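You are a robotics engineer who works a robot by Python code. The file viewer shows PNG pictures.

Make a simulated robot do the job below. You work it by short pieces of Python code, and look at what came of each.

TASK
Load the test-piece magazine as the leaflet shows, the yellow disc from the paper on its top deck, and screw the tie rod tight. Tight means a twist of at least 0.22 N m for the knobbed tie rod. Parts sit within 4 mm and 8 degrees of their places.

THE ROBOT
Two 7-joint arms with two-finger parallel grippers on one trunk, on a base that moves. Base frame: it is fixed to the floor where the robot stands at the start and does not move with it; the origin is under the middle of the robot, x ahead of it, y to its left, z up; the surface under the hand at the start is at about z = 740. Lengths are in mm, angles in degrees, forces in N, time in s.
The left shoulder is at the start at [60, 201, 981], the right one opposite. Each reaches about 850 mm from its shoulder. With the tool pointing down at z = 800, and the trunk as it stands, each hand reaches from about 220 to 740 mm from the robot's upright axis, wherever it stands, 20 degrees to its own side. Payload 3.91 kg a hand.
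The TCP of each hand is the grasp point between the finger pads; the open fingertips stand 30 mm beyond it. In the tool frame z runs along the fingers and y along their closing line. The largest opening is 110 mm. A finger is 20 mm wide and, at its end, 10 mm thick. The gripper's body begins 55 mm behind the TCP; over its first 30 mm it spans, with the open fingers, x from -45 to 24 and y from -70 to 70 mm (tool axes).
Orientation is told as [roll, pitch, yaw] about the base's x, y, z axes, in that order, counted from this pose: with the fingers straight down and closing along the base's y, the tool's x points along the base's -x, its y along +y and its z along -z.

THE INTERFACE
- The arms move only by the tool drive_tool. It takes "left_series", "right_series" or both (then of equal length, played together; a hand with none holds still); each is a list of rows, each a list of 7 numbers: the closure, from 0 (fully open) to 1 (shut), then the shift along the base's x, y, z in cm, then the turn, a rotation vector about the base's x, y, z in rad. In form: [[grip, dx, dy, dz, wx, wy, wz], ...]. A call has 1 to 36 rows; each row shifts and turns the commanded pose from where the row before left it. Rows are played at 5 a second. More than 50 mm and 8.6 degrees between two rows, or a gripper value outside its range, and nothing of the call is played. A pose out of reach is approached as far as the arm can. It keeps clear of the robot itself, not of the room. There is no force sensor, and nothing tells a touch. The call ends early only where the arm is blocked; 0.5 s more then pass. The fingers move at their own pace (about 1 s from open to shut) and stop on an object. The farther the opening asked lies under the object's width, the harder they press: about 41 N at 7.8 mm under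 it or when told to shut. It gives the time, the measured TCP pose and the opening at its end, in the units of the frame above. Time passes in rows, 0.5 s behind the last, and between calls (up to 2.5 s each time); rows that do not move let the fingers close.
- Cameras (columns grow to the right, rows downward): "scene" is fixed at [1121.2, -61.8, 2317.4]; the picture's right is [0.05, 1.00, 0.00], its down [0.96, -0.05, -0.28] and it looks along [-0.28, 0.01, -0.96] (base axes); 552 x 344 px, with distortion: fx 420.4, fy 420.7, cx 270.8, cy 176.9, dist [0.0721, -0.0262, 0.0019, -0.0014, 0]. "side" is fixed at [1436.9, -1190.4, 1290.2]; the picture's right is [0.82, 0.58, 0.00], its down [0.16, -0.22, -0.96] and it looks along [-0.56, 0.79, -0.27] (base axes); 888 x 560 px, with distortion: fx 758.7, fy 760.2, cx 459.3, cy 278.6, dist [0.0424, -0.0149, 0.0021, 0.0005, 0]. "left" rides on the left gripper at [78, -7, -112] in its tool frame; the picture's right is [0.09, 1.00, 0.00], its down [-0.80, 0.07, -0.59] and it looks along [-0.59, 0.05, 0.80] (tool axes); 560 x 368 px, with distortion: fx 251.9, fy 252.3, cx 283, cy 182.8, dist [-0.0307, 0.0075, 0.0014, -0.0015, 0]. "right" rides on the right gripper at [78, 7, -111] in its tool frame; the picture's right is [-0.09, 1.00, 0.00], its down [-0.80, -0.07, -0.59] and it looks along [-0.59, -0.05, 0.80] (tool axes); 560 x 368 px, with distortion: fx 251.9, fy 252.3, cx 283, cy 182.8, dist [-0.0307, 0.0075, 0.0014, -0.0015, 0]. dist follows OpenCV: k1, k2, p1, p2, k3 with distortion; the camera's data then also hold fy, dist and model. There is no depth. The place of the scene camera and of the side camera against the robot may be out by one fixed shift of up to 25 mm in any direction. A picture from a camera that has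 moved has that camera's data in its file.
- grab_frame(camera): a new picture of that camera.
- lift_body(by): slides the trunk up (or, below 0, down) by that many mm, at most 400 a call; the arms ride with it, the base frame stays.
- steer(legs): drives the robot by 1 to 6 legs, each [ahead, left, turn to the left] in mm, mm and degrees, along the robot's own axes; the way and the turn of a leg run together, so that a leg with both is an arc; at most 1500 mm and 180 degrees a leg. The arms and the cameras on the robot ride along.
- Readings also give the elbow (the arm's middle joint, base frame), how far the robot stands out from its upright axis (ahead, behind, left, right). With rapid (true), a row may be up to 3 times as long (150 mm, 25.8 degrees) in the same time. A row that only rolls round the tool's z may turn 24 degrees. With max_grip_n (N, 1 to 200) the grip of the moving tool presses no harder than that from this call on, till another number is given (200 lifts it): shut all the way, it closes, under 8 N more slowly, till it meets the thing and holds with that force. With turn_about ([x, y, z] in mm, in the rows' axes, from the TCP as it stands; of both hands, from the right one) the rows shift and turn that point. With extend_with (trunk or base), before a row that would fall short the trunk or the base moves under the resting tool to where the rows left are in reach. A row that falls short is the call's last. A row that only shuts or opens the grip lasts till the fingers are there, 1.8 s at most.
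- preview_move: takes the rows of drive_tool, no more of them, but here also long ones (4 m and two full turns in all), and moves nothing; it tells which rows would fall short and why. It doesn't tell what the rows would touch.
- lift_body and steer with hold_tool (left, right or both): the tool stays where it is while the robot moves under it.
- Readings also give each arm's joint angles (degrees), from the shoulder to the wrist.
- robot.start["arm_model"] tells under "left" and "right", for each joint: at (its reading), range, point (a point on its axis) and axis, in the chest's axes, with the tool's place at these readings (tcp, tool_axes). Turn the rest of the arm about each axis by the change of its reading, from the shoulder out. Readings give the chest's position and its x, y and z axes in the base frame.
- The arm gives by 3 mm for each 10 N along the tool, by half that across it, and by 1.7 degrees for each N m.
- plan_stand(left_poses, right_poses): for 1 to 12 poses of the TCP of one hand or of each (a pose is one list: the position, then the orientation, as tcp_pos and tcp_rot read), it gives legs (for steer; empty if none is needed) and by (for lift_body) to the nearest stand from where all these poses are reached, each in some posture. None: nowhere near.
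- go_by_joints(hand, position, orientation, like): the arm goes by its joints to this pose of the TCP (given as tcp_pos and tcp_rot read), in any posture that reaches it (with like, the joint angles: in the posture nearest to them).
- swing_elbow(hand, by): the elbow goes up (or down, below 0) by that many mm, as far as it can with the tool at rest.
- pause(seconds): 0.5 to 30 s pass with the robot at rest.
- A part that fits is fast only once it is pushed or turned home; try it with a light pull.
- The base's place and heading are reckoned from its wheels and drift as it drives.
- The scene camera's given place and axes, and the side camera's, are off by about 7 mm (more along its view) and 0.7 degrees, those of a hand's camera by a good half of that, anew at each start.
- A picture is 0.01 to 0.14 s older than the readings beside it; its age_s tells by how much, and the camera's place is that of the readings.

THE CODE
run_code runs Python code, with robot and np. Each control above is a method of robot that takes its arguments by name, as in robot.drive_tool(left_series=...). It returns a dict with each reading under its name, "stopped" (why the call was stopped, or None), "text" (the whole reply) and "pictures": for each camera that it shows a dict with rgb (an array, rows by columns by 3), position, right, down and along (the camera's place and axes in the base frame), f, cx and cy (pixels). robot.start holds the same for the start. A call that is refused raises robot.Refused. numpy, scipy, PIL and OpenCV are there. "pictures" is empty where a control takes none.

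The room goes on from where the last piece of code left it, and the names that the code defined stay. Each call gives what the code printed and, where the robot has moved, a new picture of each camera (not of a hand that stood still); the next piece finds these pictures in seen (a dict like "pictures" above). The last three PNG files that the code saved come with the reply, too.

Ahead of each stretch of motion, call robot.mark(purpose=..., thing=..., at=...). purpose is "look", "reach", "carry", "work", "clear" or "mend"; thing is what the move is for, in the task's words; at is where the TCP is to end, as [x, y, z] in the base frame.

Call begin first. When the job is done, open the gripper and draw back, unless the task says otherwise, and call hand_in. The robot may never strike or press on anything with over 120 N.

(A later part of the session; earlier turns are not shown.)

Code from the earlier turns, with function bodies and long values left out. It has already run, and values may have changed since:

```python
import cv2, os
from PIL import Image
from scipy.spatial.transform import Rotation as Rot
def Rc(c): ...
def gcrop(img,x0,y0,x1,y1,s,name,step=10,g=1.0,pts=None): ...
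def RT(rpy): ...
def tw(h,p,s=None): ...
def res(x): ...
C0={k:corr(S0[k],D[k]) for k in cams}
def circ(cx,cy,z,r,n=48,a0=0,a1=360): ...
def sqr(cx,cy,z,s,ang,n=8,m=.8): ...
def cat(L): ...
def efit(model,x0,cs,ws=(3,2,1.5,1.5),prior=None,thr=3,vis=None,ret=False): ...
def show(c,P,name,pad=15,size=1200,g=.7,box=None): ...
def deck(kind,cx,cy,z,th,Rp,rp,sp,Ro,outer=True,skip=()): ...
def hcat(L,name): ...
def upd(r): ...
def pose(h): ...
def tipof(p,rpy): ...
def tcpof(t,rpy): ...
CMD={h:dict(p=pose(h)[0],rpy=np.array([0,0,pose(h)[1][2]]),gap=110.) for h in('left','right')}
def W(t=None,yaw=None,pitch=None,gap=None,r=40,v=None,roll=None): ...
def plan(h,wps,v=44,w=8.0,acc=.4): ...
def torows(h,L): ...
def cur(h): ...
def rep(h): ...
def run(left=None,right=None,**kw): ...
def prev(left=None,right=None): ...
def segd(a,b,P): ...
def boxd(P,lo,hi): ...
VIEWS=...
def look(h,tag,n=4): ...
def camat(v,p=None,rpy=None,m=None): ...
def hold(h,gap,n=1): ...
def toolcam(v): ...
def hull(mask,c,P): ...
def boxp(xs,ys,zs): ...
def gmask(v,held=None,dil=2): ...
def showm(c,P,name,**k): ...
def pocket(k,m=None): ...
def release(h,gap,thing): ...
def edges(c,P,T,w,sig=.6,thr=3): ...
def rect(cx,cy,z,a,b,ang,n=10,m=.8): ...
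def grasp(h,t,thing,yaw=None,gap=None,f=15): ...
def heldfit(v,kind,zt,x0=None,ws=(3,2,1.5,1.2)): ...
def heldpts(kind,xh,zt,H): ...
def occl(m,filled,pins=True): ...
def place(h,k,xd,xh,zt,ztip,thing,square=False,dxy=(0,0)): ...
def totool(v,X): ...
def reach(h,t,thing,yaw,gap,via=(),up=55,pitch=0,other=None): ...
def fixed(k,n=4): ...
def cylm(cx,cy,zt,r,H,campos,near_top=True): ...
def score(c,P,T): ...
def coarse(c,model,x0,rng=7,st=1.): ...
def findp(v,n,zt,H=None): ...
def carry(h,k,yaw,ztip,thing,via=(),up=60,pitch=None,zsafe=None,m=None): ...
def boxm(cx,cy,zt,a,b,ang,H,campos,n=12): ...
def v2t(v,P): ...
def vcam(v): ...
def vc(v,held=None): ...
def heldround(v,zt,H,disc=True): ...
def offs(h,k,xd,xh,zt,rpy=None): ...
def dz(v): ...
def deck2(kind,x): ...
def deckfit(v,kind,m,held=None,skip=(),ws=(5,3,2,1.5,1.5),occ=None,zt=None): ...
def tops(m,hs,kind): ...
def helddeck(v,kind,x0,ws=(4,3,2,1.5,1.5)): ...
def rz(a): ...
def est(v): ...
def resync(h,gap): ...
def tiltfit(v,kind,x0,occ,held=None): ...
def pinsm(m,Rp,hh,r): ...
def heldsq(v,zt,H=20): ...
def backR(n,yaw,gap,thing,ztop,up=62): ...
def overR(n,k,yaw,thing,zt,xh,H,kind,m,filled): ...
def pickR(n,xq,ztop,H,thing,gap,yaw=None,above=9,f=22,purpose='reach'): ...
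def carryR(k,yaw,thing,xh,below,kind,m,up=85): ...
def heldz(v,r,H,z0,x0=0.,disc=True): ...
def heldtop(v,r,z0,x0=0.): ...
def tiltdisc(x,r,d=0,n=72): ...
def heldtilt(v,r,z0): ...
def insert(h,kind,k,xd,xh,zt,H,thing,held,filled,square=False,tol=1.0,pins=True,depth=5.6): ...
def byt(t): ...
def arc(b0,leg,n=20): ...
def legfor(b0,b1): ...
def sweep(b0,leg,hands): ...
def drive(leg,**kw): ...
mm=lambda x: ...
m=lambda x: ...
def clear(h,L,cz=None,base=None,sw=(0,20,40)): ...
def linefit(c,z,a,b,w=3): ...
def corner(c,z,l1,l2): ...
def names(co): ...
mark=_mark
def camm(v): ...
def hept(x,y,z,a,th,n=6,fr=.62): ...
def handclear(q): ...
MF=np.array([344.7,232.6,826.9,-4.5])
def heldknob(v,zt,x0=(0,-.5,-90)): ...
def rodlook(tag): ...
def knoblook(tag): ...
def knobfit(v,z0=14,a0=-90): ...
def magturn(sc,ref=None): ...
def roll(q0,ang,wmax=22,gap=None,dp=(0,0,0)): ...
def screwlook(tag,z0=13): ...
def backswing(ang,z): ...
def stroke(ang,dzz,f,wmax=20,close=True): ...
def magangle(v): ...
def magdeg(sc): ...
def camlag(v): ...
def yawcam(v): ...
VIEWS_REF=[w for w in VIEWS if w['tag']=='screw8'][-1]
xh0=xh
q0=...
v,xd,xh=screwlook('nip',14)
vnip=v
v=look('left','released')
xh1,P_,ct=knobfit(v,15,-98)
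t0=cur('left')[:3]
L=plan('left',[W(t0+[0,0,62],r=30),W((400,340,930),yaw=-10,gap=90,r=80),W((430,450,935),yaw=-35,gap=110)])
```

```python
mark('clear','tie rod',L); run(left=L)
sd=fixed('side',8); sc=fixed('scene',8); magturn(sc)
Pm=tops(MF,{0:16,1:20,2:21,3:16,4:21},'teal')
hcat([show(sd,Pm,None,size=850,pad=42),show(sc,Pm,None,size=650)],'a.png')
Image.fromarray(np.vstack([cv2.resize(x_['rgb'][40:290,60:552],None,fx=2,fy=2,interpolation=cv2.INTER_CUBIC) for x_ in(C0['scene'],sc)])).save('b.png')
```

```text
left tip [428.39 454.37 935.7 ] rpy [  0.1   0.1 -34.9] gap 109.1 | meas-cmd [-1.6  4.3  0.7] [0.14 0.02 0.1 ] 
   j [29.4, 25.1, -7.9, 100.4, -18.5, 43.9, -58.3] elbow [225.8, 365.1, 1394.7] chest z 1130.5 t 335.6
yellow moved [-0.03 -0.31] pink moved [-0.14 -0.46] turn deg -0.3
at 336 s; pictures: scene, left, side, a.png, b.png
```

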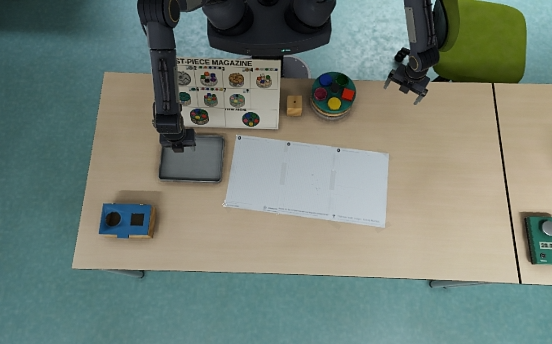

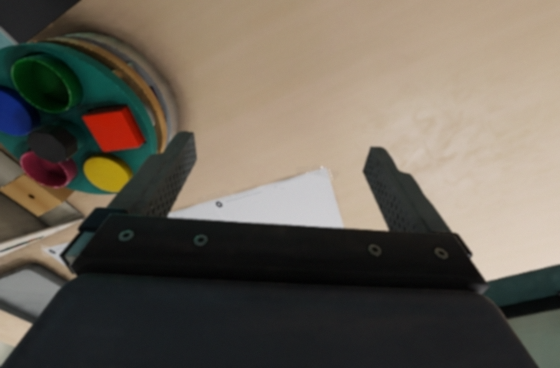

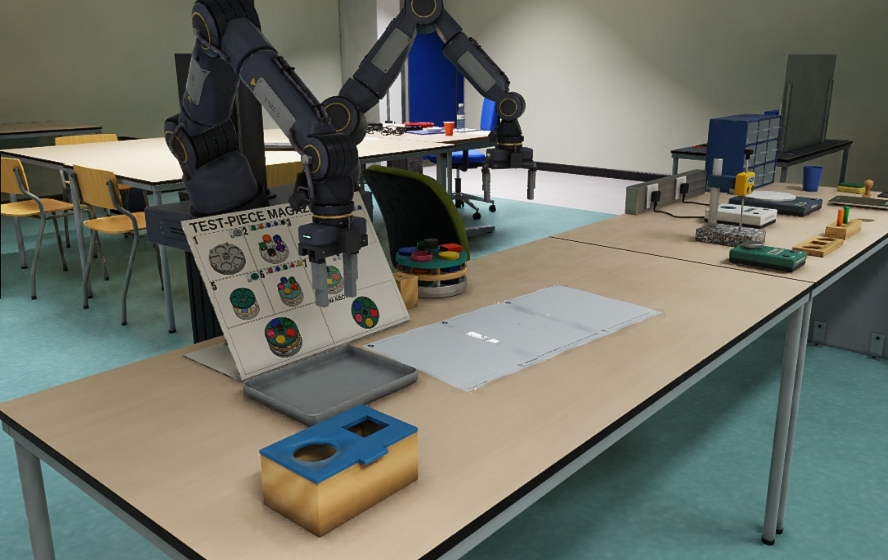

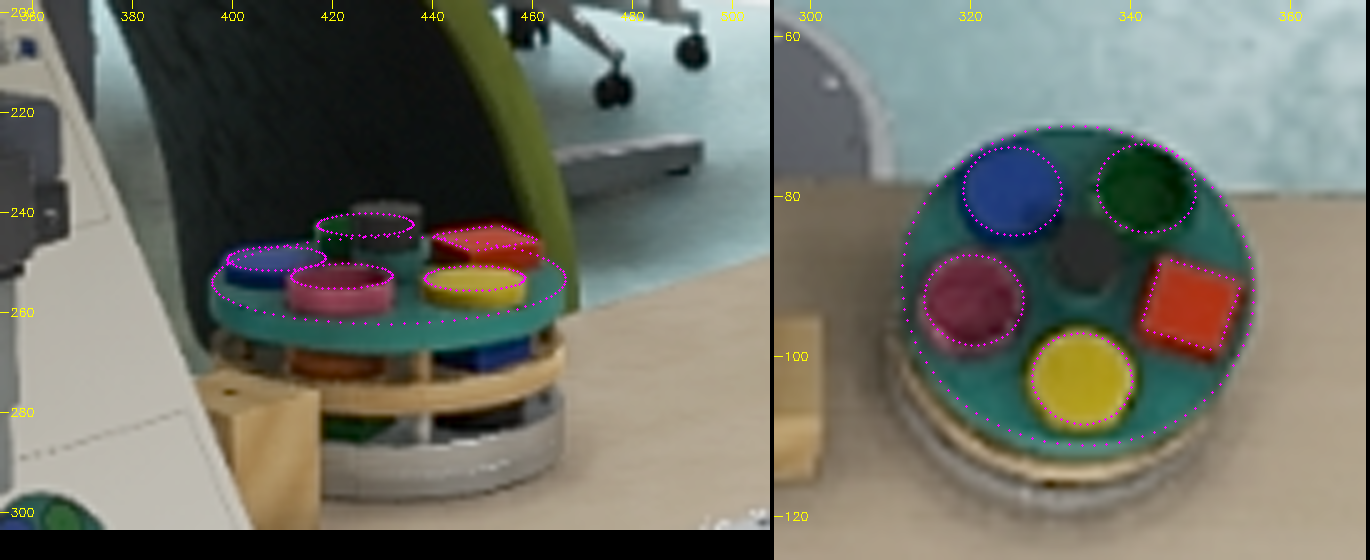

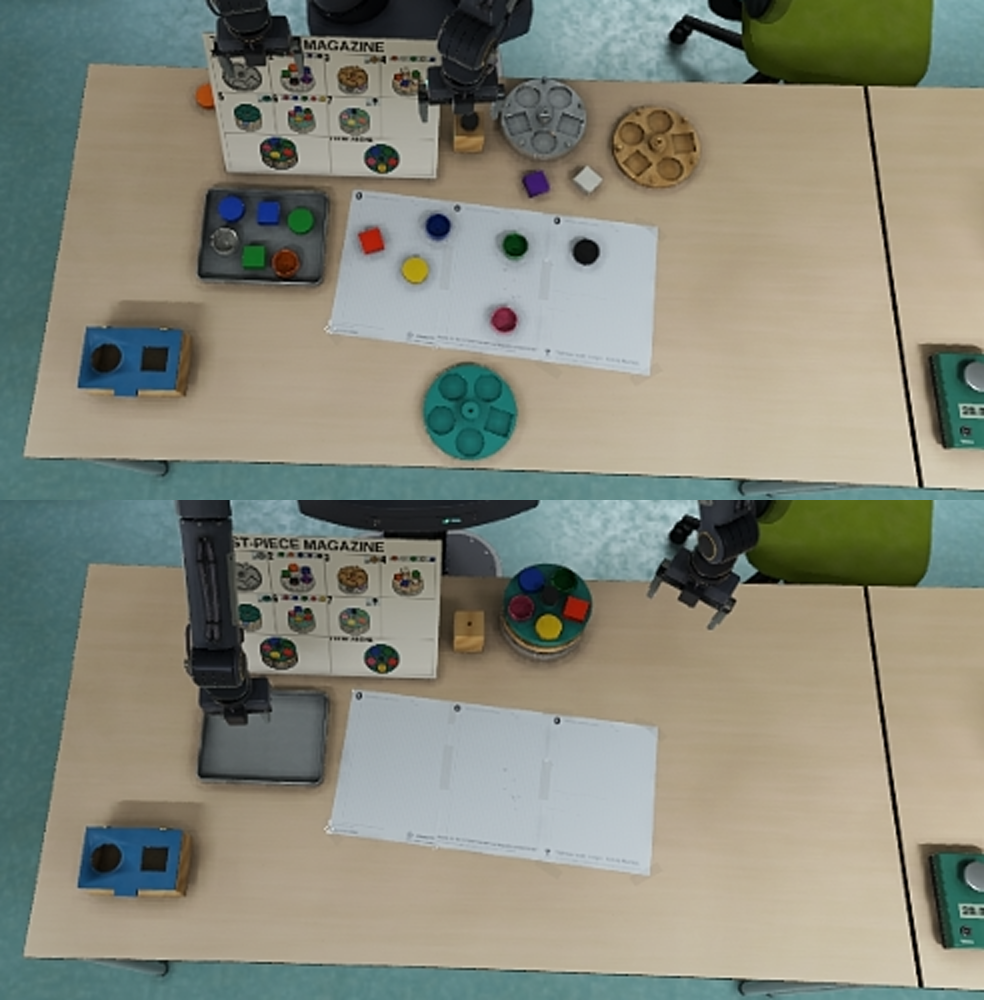

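Request:
hand_in()

```text
Handed in.
```

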